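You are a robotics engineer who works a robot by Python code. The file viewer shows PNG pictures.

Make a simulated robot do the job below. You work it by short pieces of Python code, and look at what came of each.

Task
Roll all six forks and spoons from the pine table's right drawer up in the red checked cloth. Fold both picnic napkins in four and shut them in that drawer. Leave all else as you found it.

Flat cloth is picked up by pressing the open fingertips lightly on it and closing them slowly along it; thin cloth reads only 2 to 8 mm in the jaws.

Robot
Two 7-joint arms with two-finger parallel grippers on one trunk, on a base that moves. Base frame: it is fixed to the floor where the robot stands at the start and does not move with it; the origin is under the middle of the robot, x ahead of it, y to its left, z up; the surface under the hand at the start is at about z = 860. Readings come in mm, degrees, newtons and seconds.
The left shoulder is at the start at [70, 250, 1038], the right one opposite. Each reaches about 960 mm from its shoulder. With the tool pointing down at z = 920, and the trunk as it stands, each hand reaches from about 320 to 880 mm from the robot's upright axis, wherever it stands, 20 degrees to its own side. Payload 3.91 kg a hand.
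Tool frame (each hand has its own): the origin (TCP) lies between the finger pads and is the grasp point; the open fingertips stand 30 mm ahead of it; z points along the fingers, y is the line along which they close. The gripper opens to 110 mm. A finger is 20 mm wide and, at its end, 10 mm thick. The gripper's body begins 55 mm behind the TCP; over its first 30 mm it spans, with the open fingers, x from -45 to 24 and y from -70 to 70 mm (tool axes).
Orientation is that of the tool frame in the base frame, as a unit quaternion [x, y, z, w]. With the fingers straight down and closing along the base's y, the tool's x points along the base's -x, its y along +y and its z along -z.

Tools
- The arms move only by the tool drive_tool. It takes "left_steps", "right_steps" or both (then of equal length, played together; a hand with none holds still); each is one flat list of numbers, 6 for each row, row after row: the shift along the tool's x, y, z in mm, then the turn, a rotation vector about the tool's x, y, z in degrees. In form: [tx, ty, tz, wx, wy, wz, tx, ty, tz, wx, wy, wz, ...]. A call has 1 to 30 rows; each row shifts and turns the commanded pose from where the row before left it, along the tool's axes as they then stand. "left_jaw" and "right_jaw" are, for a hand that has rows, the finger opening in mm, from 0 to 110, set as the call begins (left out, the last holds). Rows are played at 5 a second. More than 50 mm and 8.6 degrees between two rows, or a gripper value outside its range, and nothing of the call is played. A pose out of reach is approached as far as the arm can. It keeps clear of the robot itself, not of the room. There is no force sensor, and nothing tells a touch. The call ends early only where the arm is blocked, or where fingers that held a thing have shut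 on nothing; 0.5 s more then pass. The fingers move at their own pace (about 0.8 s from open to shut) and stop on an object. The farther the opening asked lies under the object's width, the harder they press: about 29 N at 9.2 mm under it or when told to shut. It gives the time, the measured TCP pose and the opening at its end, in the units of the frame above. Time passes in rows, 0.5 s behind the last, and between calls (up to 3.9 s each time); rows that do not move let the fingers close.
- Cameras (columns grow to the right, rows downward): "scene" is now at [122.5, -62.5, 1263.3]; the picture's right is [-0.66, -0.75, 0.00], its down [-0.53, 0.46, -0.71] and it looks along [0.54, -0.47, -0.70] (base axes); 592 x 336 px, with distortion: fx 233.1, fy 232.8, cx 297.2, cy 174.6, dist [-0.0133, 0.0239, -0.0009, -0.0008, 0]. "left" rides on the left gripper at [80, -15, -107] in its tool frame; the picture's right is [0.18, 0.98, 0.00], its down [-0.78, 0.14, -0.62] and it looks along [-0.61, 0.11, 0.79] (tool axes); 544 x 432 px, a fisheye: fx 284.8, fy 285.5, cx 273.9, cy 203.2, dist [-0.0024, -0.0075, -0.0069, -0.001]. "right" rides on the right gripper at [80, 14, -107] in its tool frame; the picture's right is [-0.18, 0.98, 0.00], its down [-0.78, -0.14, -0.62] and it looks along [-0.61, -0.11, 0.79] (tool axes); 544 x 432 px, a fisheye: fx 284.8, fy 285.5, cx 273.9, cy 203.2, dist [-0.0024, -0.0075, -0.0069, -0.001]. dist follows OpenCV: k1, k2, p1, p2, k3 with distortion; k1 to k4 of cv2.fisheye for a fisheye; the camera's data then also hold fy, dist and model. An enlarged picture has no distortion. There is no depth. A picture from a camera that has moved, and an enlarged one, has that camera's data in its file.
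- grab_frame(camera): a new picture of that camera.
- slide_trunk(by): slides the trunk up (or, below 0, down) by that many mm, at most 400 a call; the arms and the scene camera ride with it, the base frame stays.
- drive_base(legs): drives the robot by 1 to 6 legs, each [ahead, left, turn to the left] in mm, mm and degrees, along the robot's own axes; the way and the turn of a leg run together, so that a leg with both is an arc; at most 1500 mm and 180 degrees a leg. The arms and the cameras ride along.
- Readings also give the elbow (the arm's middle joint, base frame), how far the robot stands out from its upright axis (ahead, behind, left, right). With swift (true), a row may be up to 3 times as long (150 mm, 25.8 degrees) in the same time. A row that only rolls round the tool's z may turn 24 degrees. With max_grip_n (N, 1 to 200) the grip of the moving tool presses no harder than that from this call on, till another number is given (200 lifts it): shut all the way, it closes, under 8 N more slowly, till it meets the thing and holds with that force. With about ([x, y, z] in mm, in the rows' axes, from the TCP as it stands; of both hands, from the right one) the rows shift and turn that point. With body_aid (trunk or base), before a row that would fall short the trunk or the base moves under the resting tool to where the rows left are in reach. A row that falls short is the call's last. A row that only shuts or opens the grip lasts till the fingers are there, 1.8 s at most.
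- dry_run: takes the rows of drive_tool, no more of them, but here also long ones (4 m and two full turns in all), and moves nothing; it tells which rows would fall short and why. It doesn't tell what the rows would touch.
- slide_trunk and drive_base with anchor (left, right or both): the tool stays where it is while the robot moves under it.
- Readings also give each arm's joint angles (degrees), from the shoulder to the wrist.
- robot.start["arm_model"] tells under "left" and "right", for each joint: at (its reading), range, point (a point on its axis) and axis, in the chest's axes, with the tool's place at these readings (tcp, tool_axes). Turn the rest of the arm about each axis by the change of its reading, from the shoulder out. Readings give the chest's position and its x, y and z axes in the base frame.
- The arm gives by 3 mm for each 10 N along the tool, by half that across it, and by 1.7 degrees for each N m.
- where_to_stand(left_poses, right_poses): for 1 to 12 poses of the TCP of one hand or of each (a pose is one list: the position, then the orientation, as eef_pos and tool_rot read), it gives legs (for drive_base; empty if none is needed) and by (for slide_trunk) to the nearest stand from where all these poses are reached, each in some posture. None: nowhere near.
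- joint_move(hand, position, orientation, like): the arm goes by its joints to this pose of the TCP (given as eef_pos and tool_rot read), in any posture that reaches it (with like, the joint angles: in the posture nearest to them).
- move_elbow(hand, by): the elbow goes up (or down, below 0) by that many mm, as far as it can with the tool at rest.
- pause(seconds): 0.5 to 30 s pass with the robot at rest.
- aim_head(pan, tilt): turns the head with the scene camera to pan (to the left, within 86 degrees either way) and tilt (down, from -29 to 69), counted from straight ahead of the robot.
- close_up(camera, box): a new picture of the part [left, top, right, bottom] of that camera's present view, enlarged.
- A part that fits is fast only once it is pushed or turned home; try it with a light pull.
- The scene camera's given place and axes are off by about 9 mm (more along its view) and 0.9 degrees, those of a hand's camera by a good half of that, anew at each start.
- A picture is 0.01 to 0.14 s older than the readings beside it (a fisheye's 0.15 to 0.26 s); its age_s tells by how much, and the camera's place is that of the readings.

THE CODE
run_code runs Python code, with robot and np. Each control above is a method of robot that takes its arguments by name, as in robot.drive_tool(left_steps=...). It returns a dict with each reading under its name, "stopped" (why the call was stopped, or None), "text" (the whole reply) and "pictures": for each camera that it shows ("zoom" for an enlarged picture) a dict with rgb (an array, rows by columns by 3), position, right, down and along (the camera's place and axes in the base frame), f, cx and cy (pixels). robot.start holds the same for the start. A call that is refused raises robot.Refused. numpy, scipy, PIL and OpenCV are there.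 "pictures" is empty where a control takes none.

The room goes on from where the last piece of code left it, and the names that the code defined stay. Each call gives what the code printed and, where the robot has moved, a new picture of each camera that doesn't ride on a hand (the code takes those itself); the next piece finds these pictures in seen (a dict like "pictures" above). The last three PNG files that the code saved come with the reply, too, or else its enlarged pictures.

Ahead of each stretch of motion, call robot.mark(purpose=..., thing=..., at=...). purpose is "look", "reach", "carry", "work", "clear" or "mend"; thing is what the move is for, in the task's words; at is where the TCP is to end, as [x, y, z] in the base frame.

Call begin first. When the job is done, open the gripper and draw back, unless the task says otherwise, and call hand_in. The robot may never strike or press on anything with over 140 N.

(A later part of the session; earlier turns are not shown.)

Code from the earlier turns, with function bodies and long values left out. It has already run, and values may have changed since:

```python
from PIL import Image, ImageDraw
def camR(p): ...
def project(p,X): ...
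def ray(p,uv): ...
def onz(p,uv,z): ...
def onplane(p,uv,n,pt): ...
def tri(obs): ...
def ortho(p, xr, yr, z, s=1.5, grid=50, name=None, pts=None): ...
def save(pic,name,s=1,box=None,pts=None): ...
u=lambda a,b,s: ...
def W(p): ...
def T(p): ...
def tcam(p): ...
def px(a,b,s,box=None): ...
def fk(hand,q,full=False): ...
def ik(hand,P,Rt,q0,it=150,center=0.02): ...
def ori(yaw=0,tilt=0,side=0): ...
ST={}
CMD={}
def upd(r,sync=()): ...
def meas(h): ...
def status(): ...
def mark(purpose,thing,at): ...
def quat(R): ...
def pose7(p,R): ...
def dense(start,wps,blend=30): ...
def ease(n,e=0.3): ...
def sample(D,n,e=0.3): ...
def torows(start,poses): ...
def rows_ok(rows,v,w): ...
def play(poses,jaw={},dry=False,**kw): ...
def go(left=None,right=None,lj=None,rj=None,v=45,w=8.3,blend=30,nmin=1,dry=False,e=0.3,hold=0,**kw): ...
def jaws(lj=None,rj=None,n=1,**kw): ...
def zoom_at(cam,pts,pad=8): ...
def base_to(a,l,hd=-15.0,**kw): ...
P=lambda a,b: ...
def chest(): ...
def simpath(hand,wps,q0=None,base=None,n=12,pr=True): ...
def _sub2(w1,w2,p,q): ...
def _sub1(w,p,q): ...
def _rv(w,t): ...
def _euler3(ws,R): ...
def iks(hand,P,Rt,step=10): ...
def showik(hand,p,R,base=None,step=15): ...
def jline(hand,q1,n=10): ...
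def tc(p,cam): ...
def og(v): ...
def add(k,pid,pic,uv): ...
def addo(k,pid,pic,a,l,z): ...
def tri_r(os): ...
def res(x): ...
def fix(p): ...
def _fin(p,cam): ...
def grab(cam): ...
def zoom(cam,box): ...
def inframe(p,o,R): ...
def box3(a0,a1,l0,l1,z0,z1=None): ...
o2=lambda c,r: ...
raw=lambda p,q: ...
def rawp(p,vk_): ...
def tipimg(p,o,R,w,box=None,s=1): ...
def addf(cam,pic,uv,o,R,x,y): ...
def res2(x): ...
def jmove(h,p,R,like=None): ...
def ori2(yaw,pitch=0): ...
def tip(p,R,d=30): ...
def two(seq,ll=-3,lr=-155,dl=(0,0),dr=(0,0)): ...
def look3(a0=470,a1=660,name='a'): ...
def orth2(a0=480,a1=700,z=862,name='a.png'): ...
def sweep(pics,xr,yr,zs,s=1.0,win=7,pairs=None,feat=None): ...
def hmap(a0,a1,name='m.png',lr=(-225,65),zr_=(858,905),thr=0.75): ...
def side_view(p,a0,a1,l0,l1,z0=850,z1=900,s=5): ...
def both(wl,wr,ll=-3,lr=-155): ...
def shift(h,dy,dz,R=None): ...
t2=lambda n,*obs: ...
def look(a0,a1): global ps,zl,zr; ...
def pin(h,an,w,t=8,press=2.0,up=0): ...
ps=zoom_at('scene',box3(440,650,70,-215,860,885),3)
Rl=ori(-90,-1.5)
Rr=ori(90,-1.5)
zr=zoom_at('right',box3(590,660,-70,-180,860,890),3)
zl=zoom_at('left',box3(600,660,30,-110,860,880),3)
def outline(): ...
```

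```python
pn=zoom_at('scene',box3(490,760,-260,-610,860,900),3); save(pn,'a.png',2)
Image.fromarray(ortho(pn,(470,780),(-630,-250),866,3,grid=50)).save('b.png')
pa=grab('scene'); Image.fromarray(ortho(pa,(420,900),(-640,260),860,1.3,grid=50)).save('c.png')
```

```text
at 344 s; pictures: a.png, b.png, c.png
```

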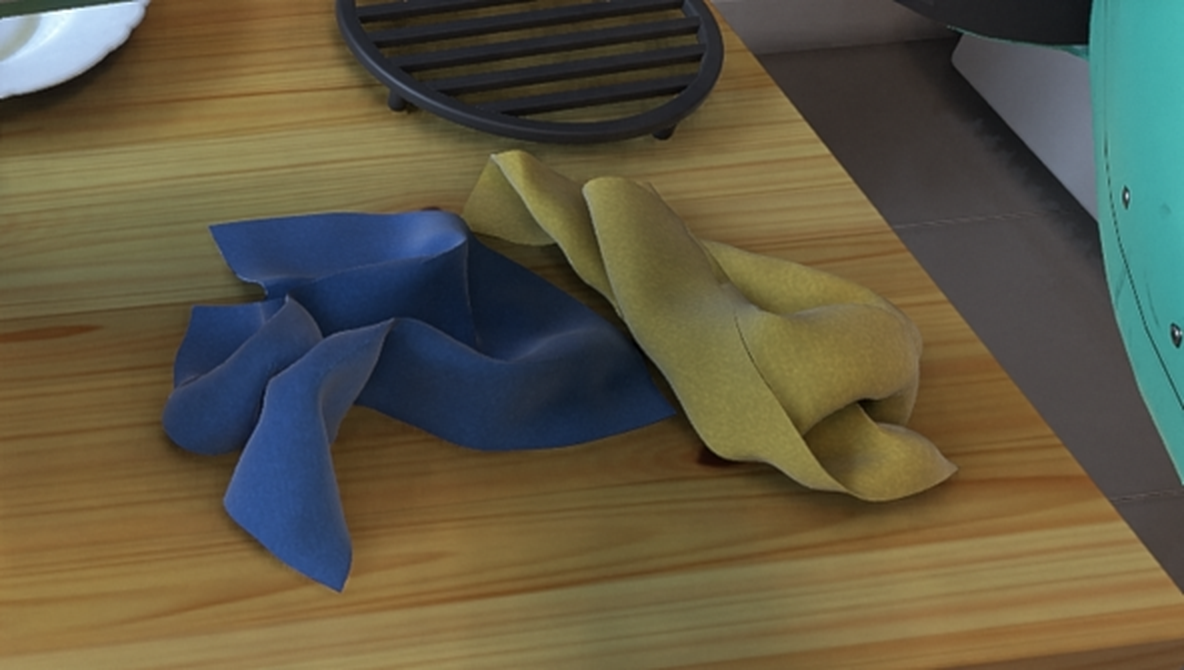

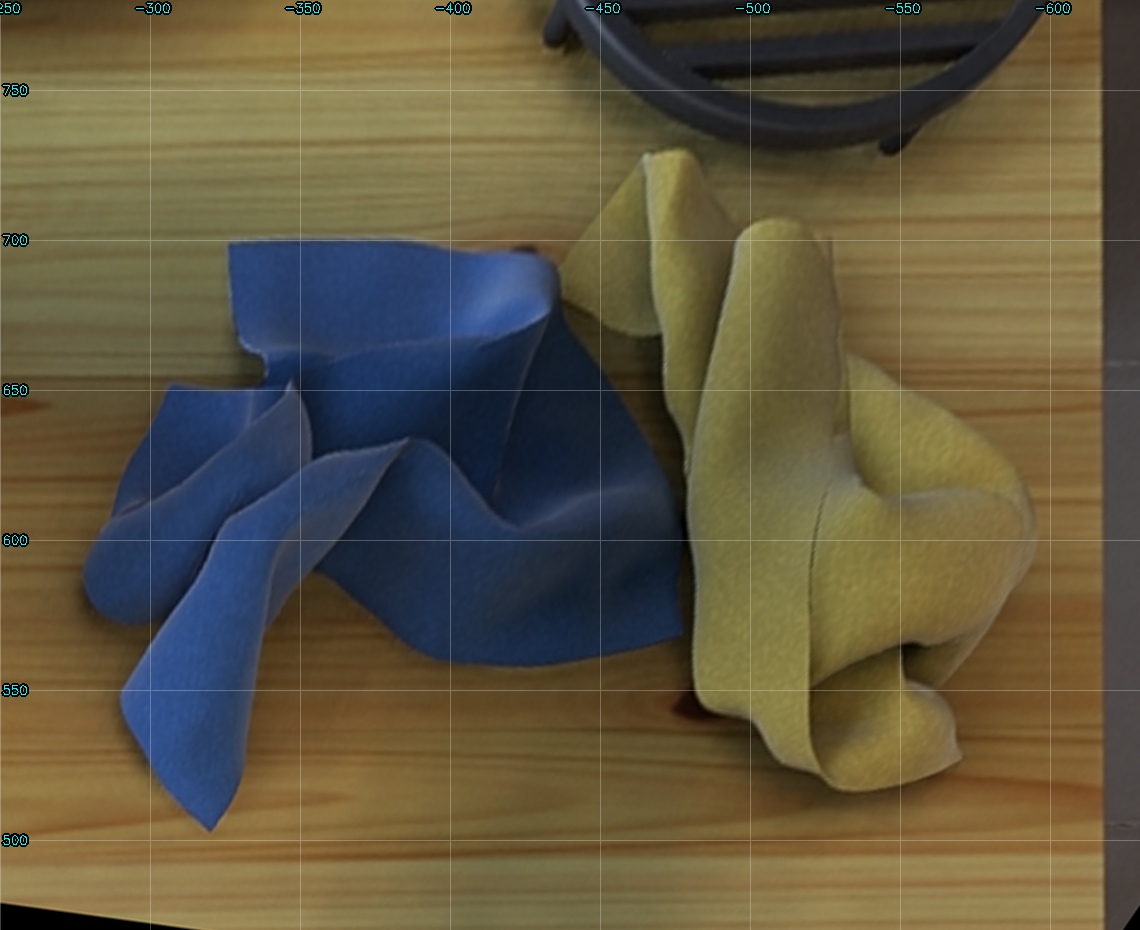

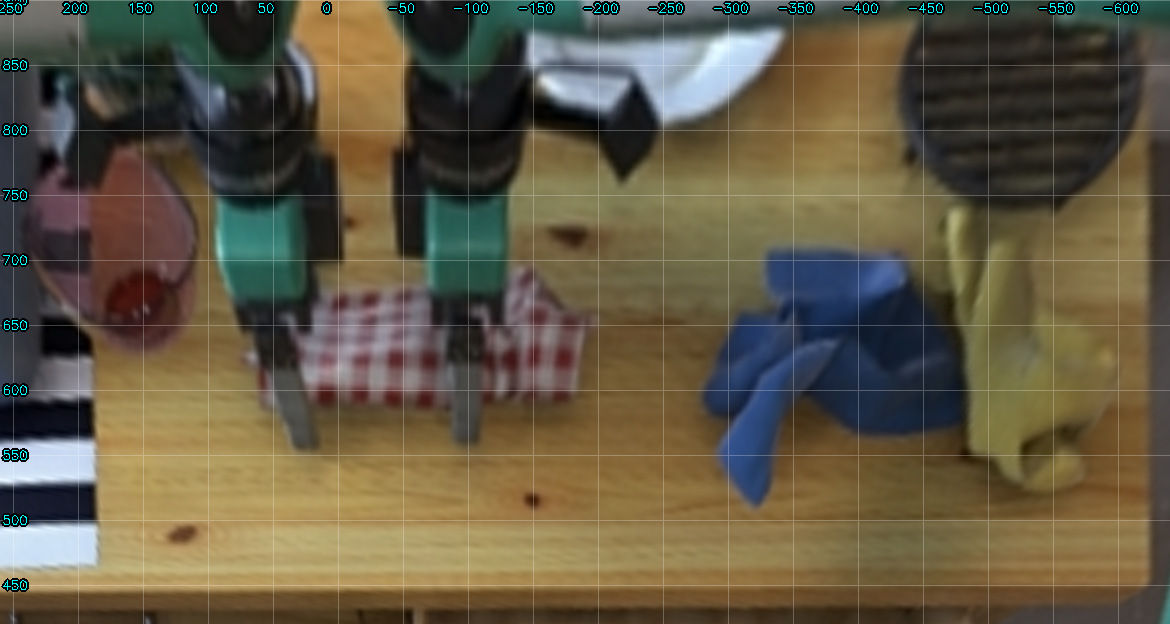

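```python
Rl=ori(-90); Rr=ori(90); ZL,ZR=863.3,858.6
mark('reach','red checked cloth',[607,-122,893])
go(left=[tip([614,24,ZL+30],Rl),tip([606,10,ZL+46],Rl)],right=[tip([617,-99,ZR+30],Rr),tip([609,-118,ZR+46],Rr)],v=25,blend=10)
go(left=[tip([603,7,ZL+40],Rl),tip([603,7,ZL+4],Rl)],right=[tip([607.5,-120,ZR+40],Rr),tip([607.5,-120,ZR+4],Rr)],lj=62,rj=58,v=12,blend=5)
status(); look(550,690)
```

```text
left T [604.2   7.  897.9] z [-0.  0. -1.] y [ 1.  0. -0.] w 61.8 err [1.2 0.  0.6] 0.3 q [  98.   24. -112.   92.   97.  -71.  -24.] elb [ 436.  316. 1211.]
right T [ 605.6 -119.9  892.4] z [-0.01 -0.   -1.  ] y [-1.   -0.    0.01] w 58.4 err [-1.9  0.1 -0.2] 0.3 q [  98.   18. -113.   88.   98.  -70.  -23.] elb [ 449. -433. 1211.]
base T [ -3.  -79.4] -15.4 chest z 1167.9 clock 346.7 stopped None out [670.0, 290.0, 480.0, 430.0]
at 347 s; pictures: scene, a.png, b.png, c.png
```

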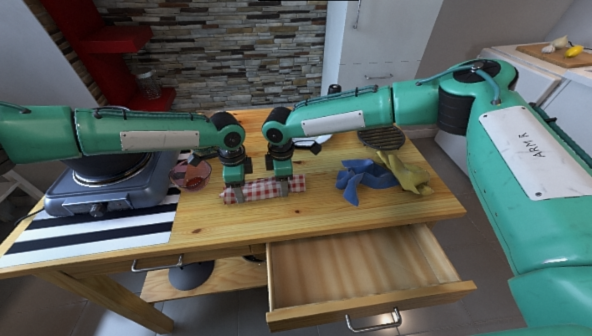

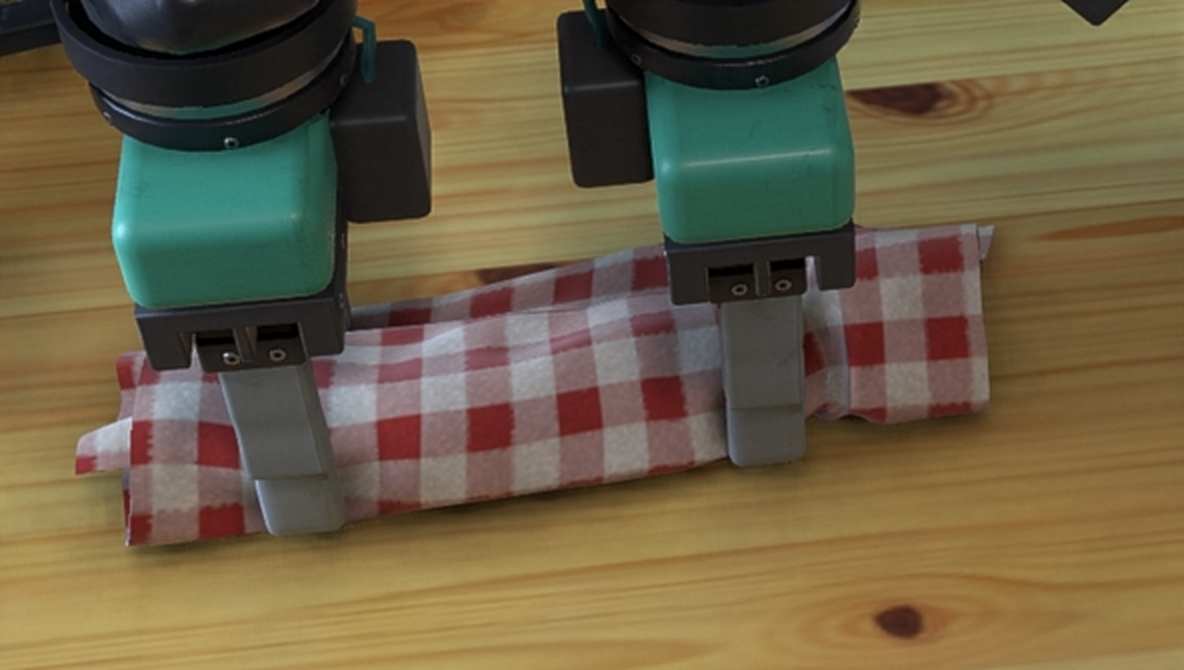

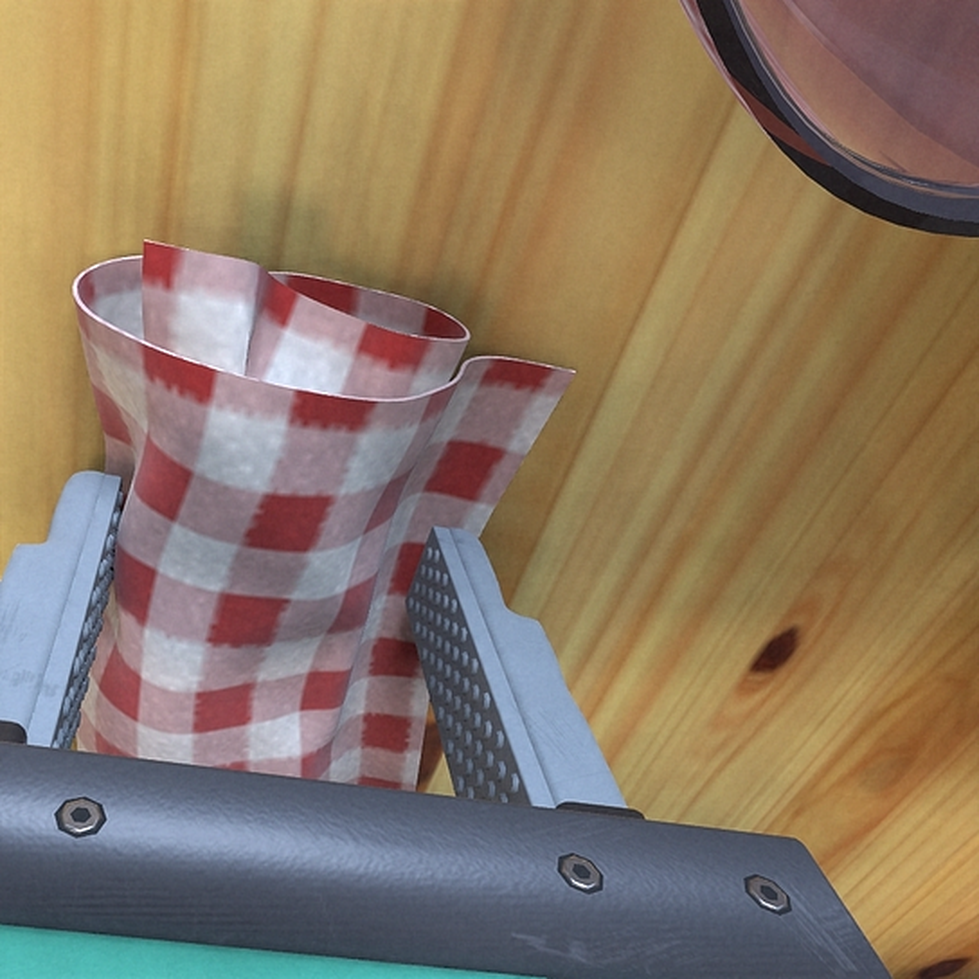

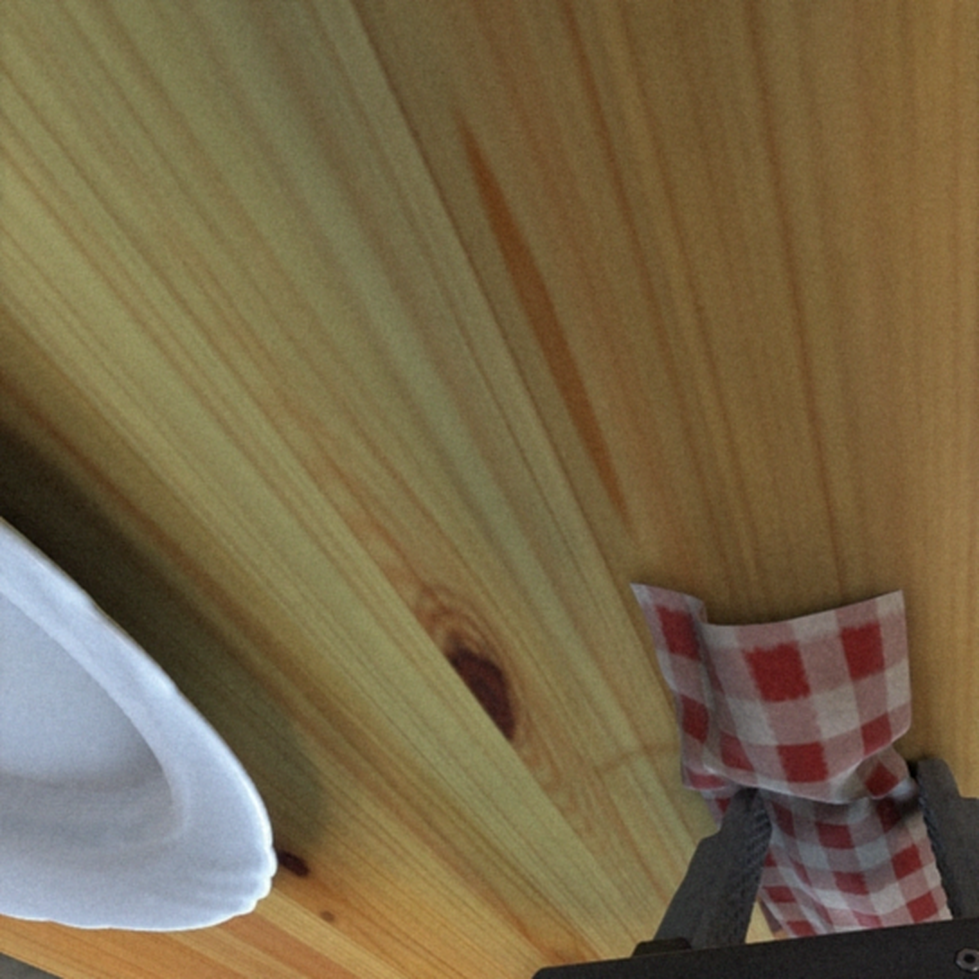

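```python
jaws(lj=0,rj=0,max_grip_n=7.5)
print(ST['left_width'],ST['right_width'])
mark('work','red checked cloth',[612,-115,920])
go(left=[tip([603,7,ZL+8],Rl),tip([606,10,ZL+30],Rl)],right=[tip([607.5,-120,ZR+8],Rr),tip([609.5,-117,ZR+30],Rr)],v=7,blend=3,max_grip_n=9)
status(); look(550,670)
```

```text
38.9 28.2
left T [607.6  10.6 923.6] z [ 0.  0. -1.] y [ 1. -0.  0.] w 23.8 err [1.6 0.6 0.3] 0.2 q [ 100.   25. -111.   92.   98.  -73.  -26.] elb [ 432.  322. 1223.]
right T [ 607.8 -116.7  918. ] z [-0. -0. -1.] y [-1.  0.  0.] w 27.4 err [-1.7  0.3 -0.6] 0.3 q [ 100.   17. -112.   88.  100.  -72.  -23.] elb [ 447. -433. 1225.]
base T [ -3.  -79.4] -15.4 chest z 1166.9 clock 350.6 stopped None out [670.0, 290.0, 480.0, 430.0]
at 352 s; pictures: scene, a.png, b.png, c.png
```

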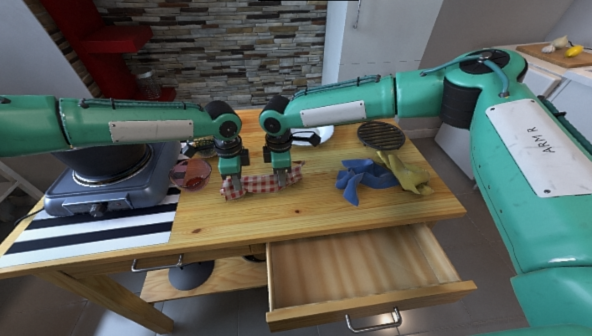

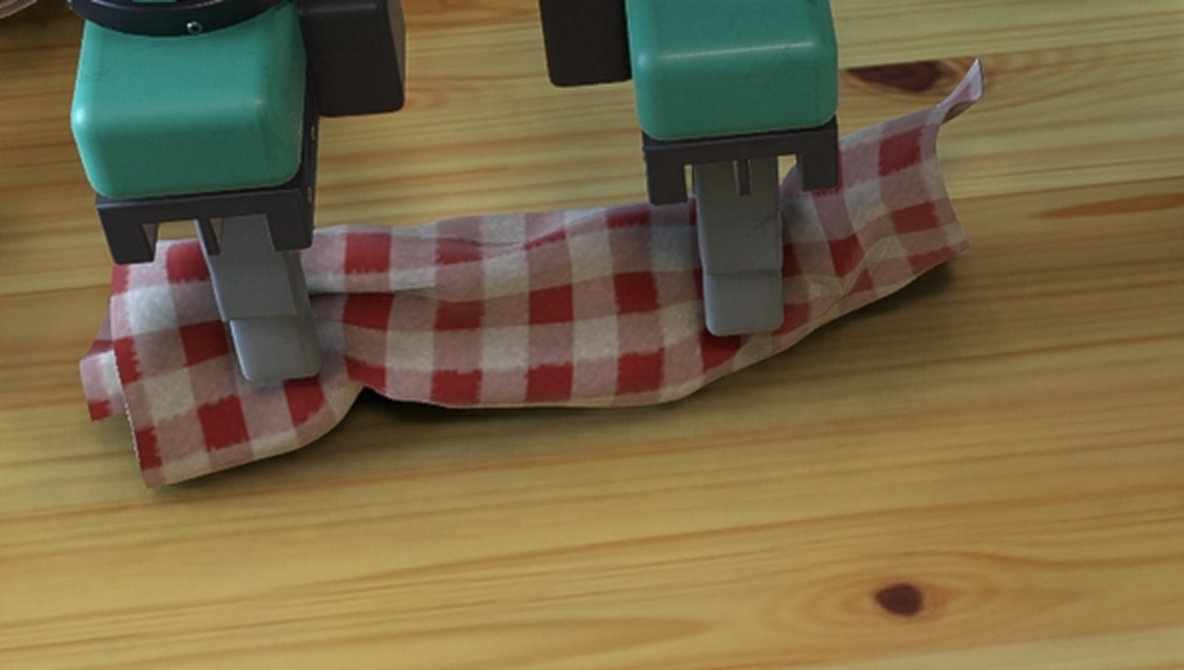

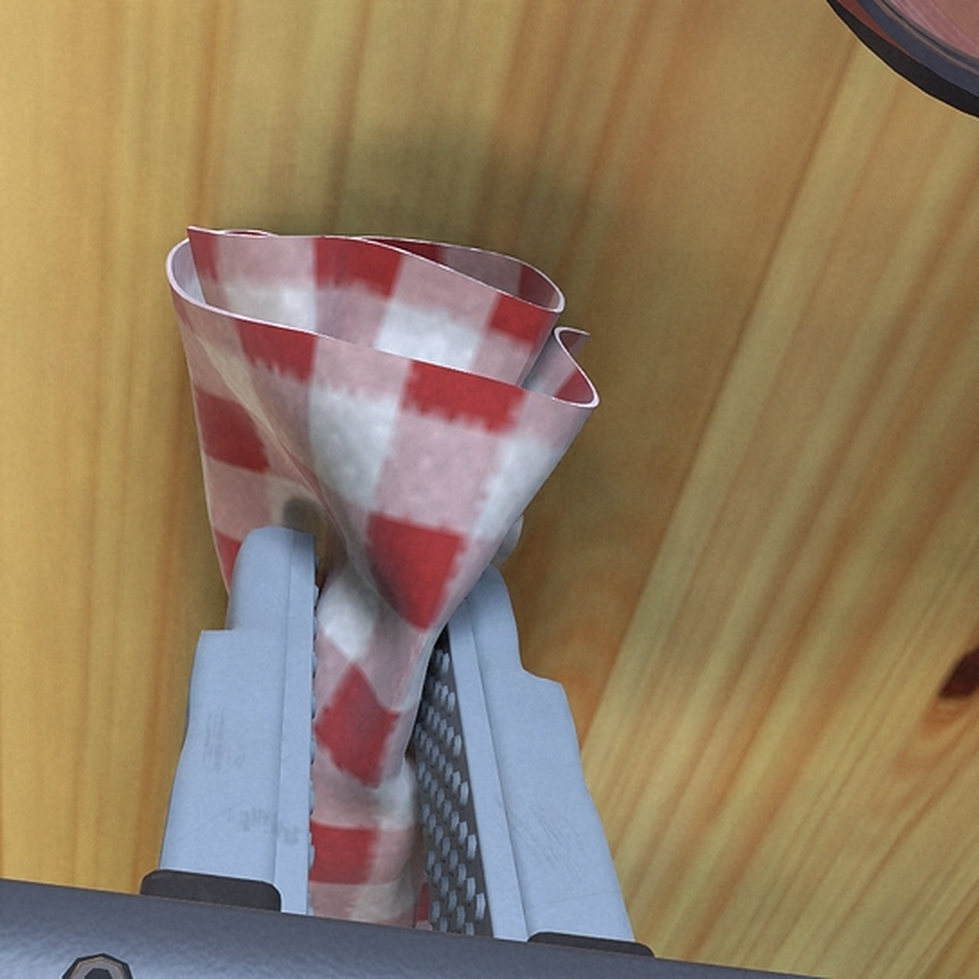

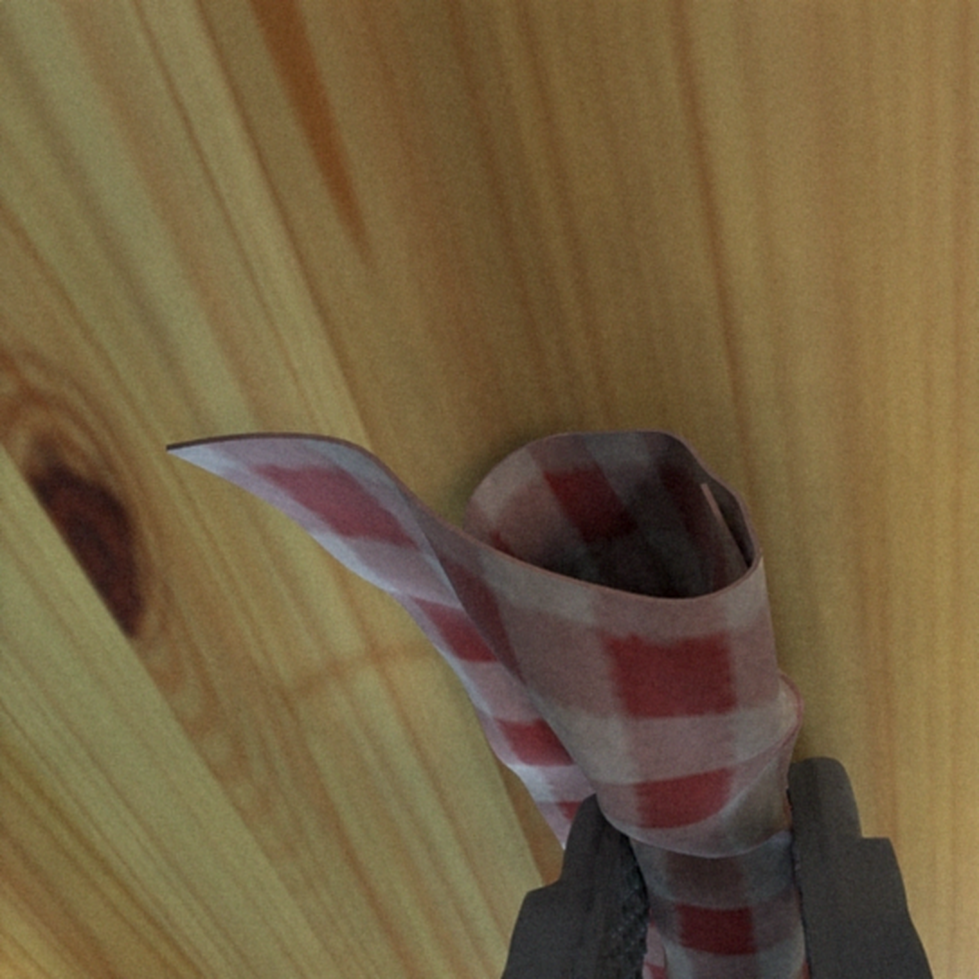

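```python
status()
print(ST['left_width'], ST['right_width'])
look(540,700)
```

```text
left T [607.6  10.6 923.6] z [ 0.  0. -1.] y [ 1. -0.  0.] w 23.8 err [1.6 0.6 0.3] 0.2 q [ 100.   25. -111.   92.   98.  -73.  -26.] elb [ 432.  322. 1223.]
right T [ 607.8 -116.7  918. ] z [-0. -0. -1.] y [-1.  0.  0.] w 27.4 err [-1.7  0.3 -0.6] 0.3 q [ 100.   17. -112.   88.  100.  -72.  -23.] elb [ 447. -433. 1225.]
base T [ -3.  -79.4] -15.4 chest z 1166.9 clock 350.6 stopped None out [670.0, 290.0, 480.0, 430.0]
23.8 27.4
at 352 s; pictures: a.png, b.png, c.png
```

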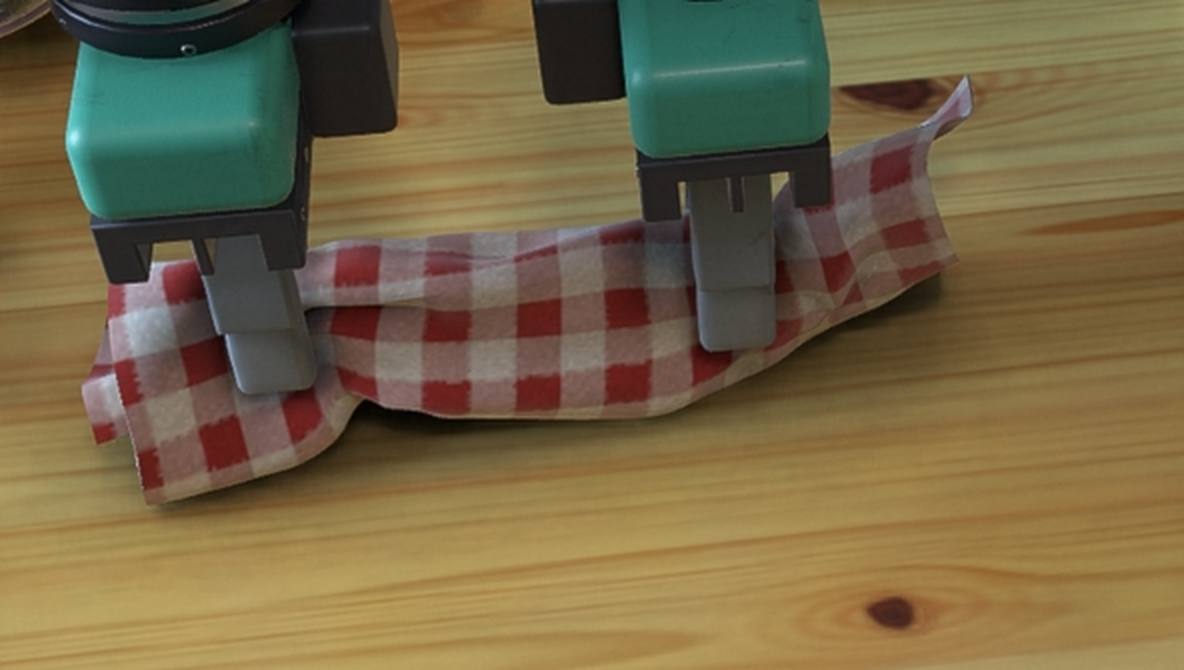

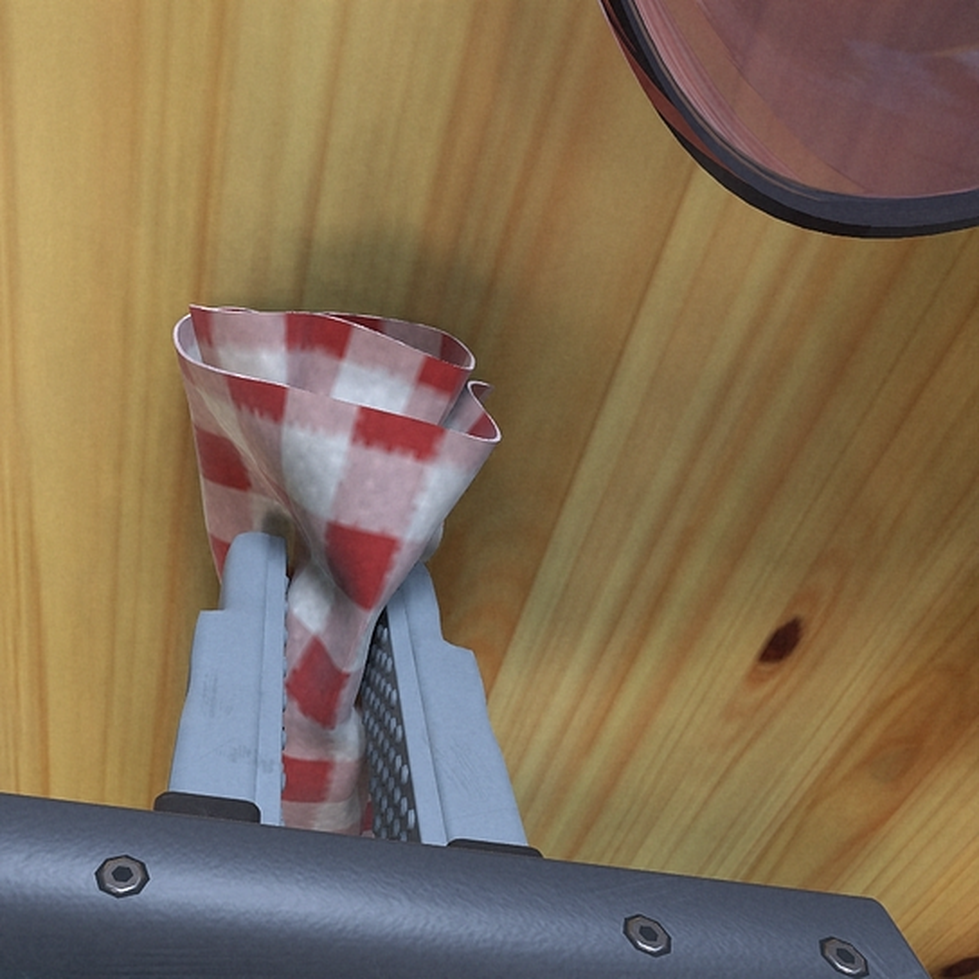

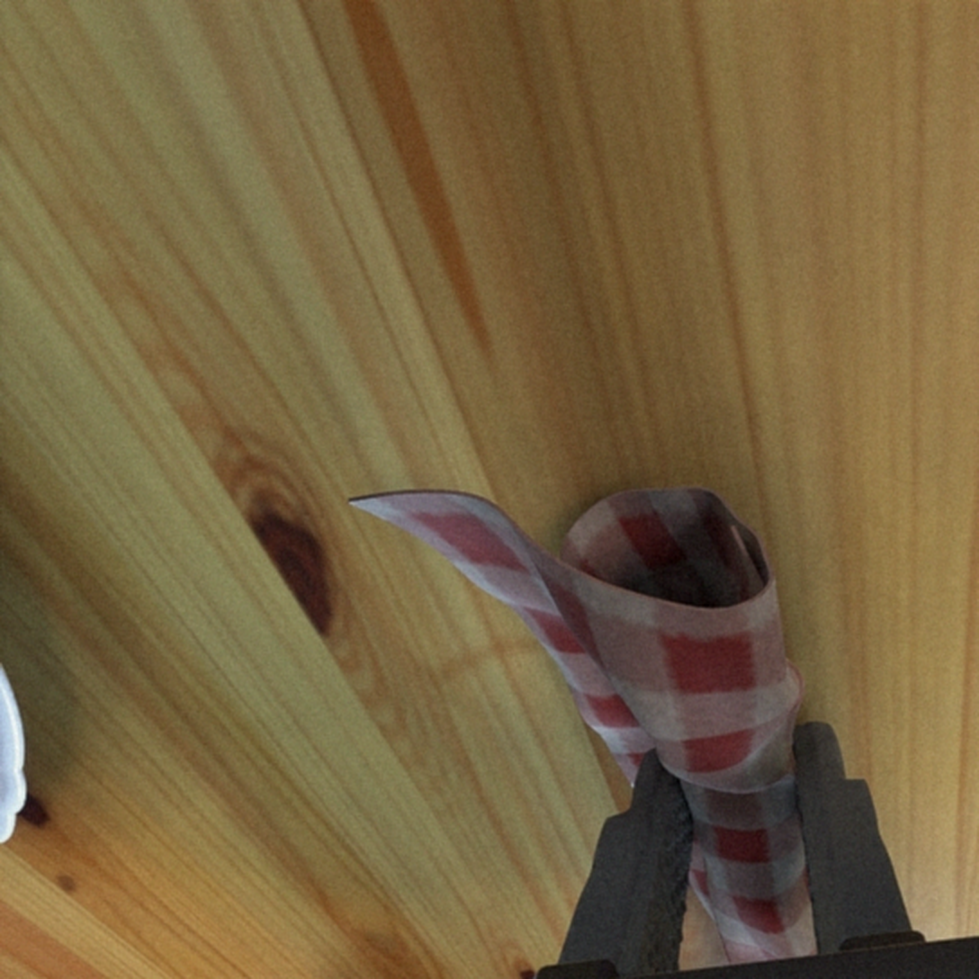

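```python
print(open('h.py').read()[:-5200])
w=both([(614,29,-9),(628,22,-18),(640,15,-26)],[(617,29,-9),(631,22,-18),(643,15,-26)],ll=12,lr=-115)
for k in w: print(k,[ (p.round(1),R[:,2].round(2),R[:,1].round(2)) for p,R in w[k]])
r=go(**w,v=12,w=5,dry=True); print(r['text'] if isinstance(r,dict) else r)
```

```text
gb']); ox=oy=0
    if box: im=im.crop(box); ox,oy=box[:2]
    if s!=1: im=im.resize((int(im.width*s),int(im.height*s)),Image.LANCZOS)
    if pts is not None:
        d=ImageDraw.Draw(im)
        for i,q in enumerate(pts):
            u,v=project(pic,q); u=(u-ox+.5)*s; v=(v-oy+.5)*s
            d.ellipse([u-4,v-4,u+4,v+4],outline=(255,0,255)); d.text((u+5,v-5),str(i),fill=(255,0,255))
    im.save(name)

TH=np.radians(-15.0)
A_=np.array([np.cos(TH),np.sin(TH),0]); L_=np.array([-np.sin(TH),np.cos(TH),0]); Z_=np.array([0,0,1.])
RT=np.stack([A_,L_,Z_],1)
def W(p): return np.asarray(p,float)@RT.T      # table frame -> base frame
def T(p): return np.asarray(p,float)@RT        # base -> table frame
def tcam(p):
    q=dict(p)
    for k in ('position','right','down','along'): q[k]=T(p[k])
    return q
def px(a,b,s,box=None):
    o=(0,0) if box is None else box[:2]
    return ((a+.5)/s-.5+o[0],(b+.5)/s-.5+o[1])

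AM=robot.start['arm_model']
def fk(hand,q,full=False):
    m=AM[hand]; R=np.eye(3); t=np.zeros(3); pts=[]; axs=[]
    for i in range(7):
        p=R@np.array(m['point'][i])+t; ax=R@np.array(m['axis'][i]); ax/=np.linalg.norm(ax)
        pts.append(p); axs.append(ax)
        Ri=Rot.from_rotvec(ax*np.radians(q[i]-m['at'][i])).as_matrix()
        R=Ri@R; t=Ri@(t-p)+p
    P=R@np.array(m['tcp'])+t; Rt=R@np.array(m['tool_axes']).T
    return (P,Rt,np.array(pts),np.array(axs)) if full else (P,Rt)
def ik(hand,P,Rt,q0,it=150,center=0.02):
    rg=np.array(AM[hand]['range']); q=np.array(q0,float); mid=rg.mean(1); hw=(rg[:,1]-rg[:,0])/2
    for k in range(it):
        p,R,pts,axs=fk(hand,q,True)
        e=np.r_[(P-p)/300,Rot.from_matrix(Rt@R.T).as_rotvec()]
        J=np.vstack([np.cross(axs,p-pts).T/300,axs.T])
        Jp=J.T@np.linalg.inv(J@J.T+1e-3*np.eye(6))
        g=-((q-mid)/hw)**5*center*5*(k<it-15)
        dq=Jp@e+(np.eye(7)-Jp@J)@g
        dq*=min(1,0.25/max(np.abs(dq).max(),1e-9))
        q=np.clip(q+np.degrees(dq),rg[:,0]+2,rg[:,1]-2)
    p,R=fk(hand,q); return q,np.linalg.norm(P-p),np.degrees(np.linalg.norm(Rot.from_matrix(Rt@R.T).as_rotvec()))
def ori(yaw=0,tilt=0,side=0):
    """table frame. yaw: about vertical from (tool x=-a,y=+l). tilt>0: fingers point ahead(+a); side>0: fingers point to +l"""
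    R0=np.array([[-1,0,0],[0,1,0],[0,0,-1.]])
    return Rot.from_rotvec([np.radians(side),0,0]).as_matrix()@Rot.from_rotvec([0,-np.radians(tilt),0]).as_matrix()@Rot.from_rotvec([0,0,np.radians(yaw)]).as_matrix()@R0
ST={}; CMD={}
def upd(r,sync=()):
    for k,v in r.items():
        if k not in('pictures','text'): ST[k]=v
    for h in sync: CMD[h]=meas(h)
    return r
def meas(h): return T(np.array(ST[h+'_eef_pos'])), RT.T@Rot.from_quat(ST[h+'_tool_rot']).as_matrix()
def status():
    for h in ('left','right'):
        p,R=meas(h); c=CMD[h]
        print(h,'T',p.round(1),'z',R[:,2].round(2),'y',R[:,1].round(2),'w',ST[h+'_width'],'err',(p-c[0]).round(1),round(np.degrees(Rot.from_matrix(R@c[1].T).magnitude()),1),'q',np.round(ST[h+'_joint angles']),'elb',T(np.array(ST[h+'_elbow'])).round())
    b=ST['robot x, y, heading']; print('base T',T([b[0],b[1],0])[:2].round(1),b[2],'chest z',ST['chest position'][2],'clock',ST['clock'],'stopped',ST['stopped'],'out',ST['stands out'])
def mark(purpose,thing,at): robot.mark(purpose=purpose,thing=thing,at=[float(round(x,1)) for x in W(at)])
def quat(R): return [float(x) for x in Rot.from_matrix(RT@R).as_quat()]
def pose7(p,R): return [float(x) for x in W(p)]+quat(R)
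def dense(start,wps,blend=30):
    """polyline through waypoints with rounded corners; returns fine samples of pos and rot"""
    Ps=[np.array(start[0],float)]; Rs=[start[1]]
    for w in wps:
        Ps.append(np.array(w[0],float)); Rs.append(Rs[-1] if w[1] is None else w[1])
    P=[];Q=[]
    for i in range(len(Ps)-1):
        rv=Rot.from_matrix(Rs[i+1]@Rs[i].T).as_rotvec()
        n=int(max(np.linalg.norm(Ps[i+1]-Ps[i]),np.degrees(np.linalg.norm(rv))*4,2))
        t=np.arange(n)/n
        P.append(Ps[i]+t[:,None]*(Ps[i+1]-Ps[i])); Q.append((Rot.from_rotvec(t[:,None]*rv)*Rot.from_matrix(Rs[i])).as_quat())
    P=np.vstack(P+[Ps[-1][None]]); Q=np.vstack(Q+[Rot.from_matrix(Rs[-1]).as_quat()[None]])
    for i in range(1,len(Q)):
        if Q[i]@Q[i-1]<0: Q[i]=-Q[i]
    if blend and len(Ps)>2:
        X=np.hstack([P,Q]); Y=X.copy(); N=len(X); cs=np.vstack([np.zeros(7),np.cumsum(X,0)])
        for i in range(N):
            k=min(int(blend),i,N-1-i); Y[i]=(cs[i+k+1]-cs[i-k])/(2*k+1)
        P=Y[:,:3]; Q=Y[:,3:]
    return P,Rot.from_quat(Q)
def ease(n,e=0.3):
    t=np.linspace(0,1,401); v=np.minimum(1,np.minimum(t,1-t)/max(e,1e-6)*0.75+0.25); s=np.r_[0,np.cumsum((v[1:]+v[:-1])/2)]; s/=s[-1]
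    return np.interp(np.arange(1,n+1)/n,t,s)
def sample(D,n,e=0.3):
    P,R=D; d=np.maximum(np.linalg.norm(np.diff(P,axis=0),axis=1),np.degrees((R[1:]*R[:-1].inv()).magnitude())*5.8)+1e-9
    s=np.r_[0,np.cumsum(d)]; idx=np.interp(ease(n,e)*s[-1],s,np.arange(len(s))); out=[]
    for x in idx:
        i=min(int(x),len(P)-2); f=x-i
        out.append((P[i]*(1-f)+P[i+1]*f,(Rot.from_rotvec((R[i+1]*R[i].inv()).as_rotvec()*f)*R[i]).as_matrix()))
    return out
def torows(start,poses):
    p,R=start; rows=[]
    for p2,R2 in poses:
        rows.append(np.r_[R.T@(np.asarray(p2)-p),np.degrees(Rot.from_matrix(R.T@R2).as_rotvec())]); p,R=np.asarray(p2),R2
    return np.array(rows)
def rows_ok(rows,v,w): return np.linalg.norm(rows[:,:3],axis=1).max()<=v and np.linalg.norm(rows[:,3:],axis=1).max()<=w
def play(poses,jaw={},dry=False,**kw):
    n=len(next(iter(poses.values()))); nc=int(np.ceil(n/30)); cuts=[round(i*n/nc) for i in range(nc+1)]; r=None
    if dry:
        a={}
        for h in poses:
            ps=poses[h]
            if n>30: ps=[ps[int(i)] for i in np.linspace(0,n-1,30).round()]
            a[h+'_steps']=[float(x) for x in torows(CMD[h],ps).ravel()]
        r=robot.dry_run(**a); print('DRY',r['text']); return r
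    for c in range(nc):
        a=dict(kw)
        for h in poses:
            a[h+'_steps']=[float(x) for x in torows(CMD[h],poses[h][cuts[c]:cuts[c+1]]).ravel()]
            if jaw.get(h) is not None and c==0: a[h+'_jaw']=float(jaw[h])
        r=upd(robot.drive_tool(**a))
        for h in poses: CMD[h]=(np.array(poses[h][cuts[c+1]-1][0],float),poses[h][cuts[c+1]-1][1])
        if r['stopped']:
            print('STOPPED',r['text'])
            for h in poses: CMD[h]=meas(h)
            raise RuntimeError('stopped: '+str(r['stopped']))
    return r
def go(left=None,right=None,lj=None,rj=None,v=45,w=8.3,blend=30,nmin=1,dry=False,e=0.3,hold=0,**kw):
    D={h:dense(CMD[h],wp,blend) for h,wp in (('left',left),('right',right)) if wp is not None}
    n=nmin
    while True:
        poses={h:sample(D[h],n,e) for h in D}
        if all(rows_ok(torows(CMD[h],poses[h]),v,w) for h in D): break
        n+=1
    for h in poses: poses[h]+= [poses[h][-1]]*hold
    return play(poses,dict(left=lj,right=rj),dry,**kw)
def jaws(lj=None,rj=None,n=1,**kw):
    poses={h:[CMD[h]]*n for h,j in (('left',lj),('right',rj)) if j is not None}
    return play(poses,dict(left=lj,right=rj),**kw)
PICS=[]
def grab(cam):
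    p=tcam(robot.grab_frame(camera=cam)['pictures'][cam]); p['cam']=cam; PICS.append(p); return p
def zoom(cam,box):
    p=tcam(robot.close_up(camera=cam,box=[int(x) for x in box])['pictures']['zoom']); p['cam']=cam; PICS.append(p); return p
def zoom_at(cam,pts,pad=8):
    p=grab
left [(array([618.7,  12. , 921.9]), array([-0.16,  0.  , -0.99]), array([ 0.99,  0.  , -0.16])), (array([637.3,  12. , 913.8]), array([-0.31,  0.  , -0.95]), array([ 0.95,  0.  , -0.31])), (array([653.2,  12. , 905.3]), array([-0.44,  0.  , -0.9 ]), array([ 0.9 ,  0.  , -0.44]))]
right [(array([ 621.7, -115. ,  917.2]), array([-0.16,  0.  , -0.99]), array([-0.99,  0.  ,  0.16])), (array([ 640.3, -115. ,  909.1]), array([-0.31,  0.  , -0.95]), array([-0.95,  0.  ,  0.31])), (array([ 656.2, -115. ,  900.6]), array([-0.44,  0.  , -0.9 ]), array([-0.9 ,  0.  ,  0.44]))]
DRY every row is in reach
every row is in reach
at 352 s; pictures: scene
```

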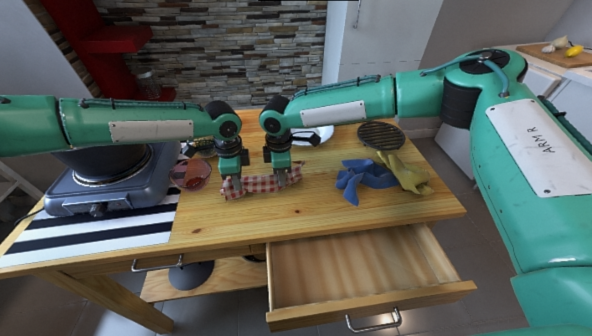

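```python
w=both([(612,28,-8),(622,21,-15),(631,13,-22)],[(615,28,-8),(625,21,-15),(634,13,-22)],ll=12,lr=-115)
mark('carry','red checked cloth rolled round the cutlery',w['right'][-1][0])
go(**w,v=10,w=4.5); status(); look(560,720)
```

```text
left T [644.4  12.3 911.4] z [-0.38 -0.01 -0.92] y [ 0.92 -0.01 -0.38] w 9.9 err [2.1 0.3 7.3] 0.8 q [  93.   16. -109.   65.  117.  -90.  -45.] elb [ 455.  263. 1182.]
right T [ 642.7 -114.9  899.5] z [-0.38  0.   -0.93] y [-0.93 -0.    0.38] w 26.2 err [-2.5  0.1  0.1] 0.3 q [  91.    9. -108.   60.  117.  -90.  -43.] elb [ 463. -375. 1169.]
base T [ -3.  -79.3] -15.4 chest z 1167.4 clock 353.9 stopped None out [790.0, 290.0, 430.0, 380.0]
at 354 s; pictures: scene, a.png, b.png, c.png
```

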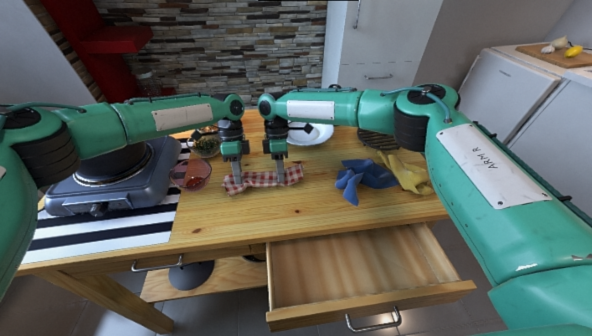

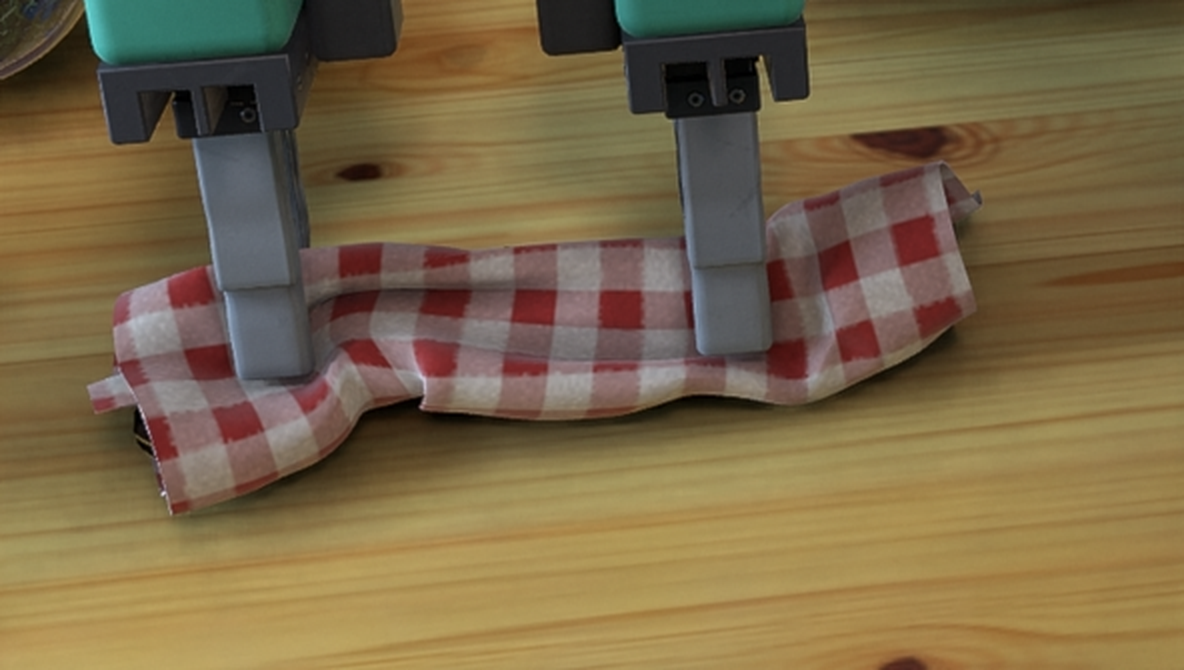

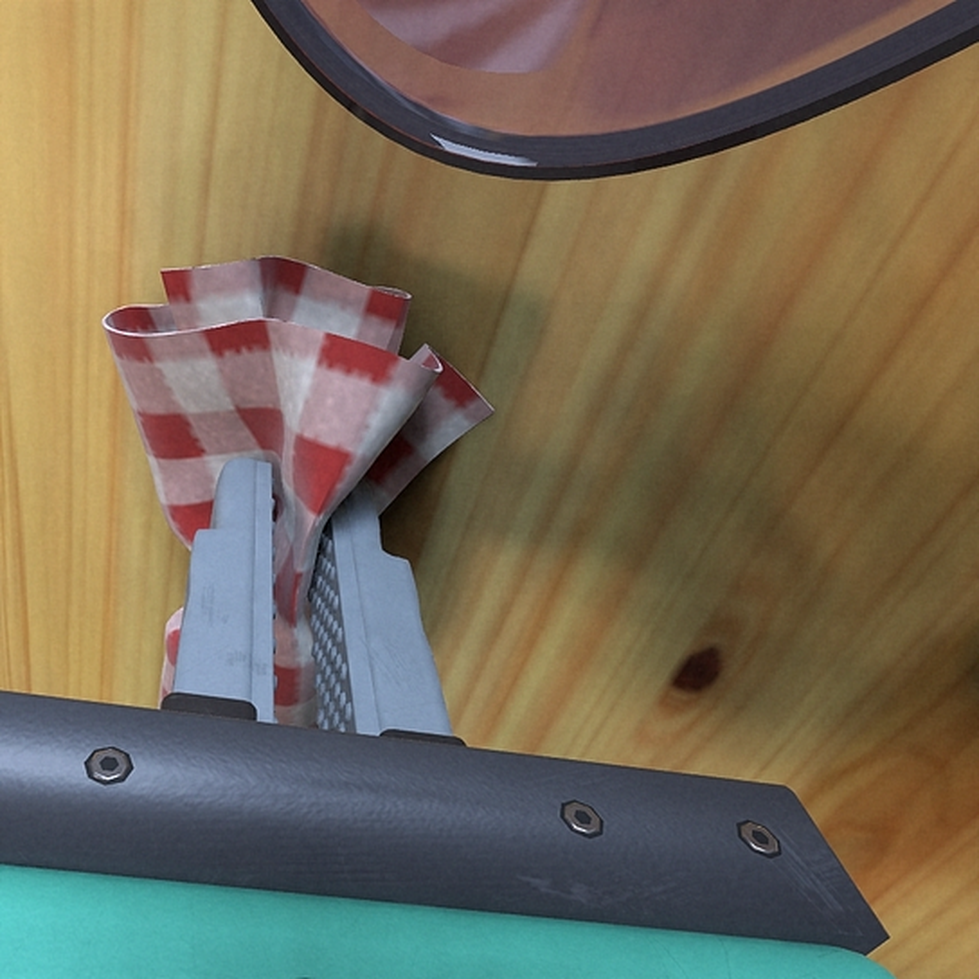

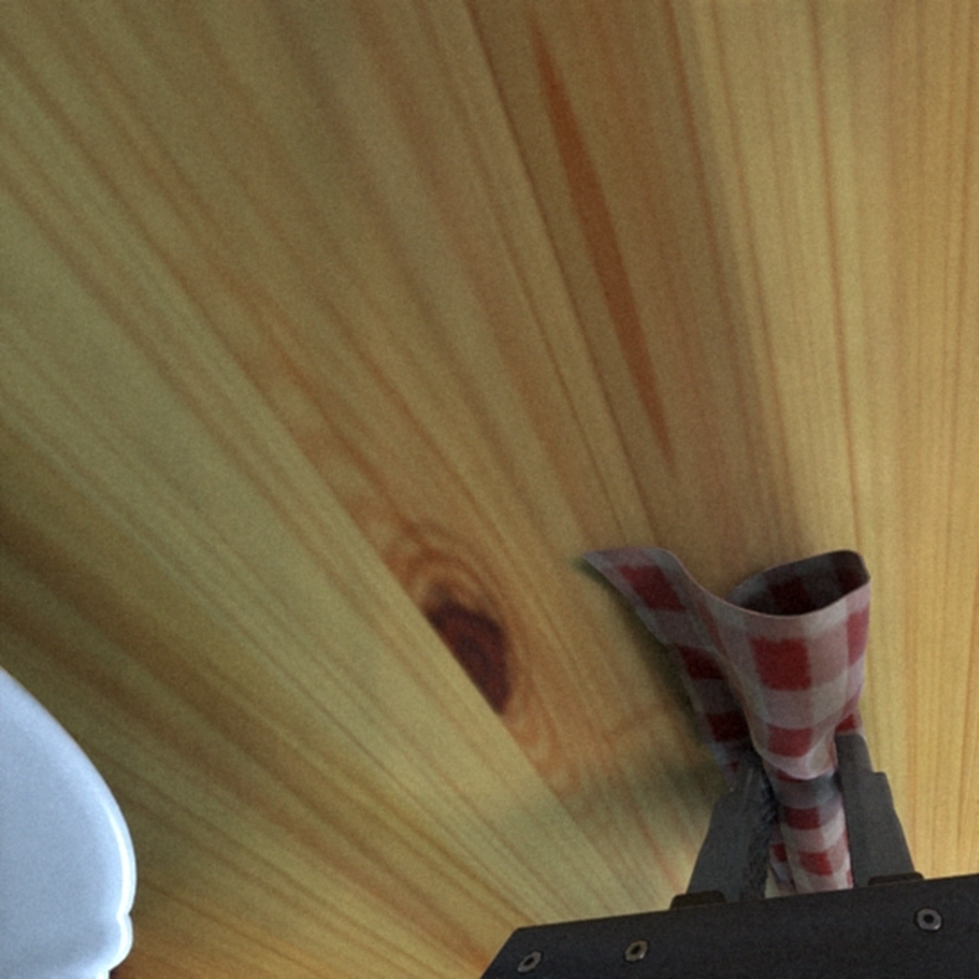

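```python
mark('clear','red checked cloth rolled round the cutlery',(630,-115,985))
pl,Rl_=CMD['left']; pr,Rr_=CMD['right']
go(left=[(pl+[2,0,7.5],Rl_)],v=10)
pl,Rl_=CMD['left']
go(left=[(pl+[0,0,6],Rl_)],right=[(pr+[0,0,4],Rr_)],lj=36,rj=48,v=3,nmin=3,max_grip_n=200)
w=both([(634,45,-16),(625,100,0)],[(637,45,-16),(625,100,0)],ll=12,lr=-115)
go(**w,v=25,w=6); status(); look(560,720)
```

```text
left T [626.6  12.5 993.5] z [ 0. -0. -1.] y [1. 0. 0.] w 36.2 err [1.6 0.5 0.2] 0.2 q [ 105.   25. -109.   89.  104.  -78.  -29.] elb [ 426.  319. 1259.]
right T [ 622.7 -115.2  988. ] z [-0. -0. -1.] y [-1.  0.  0.] w 47.7 err [-2.3 -0.2 -0.6] 0.2 q [ 105.   17. -109.   85.  106.  -77.  -26.] elb [ 441. -432. 1259.]
base T [ -3.  -79.4] -15.4 chest z 1166.6 clock 358.1 stopped None out [690.0, 290.0, 480.0, 430.0]
at 358 s; pictures: scene, a.png, b.png, c.png
```

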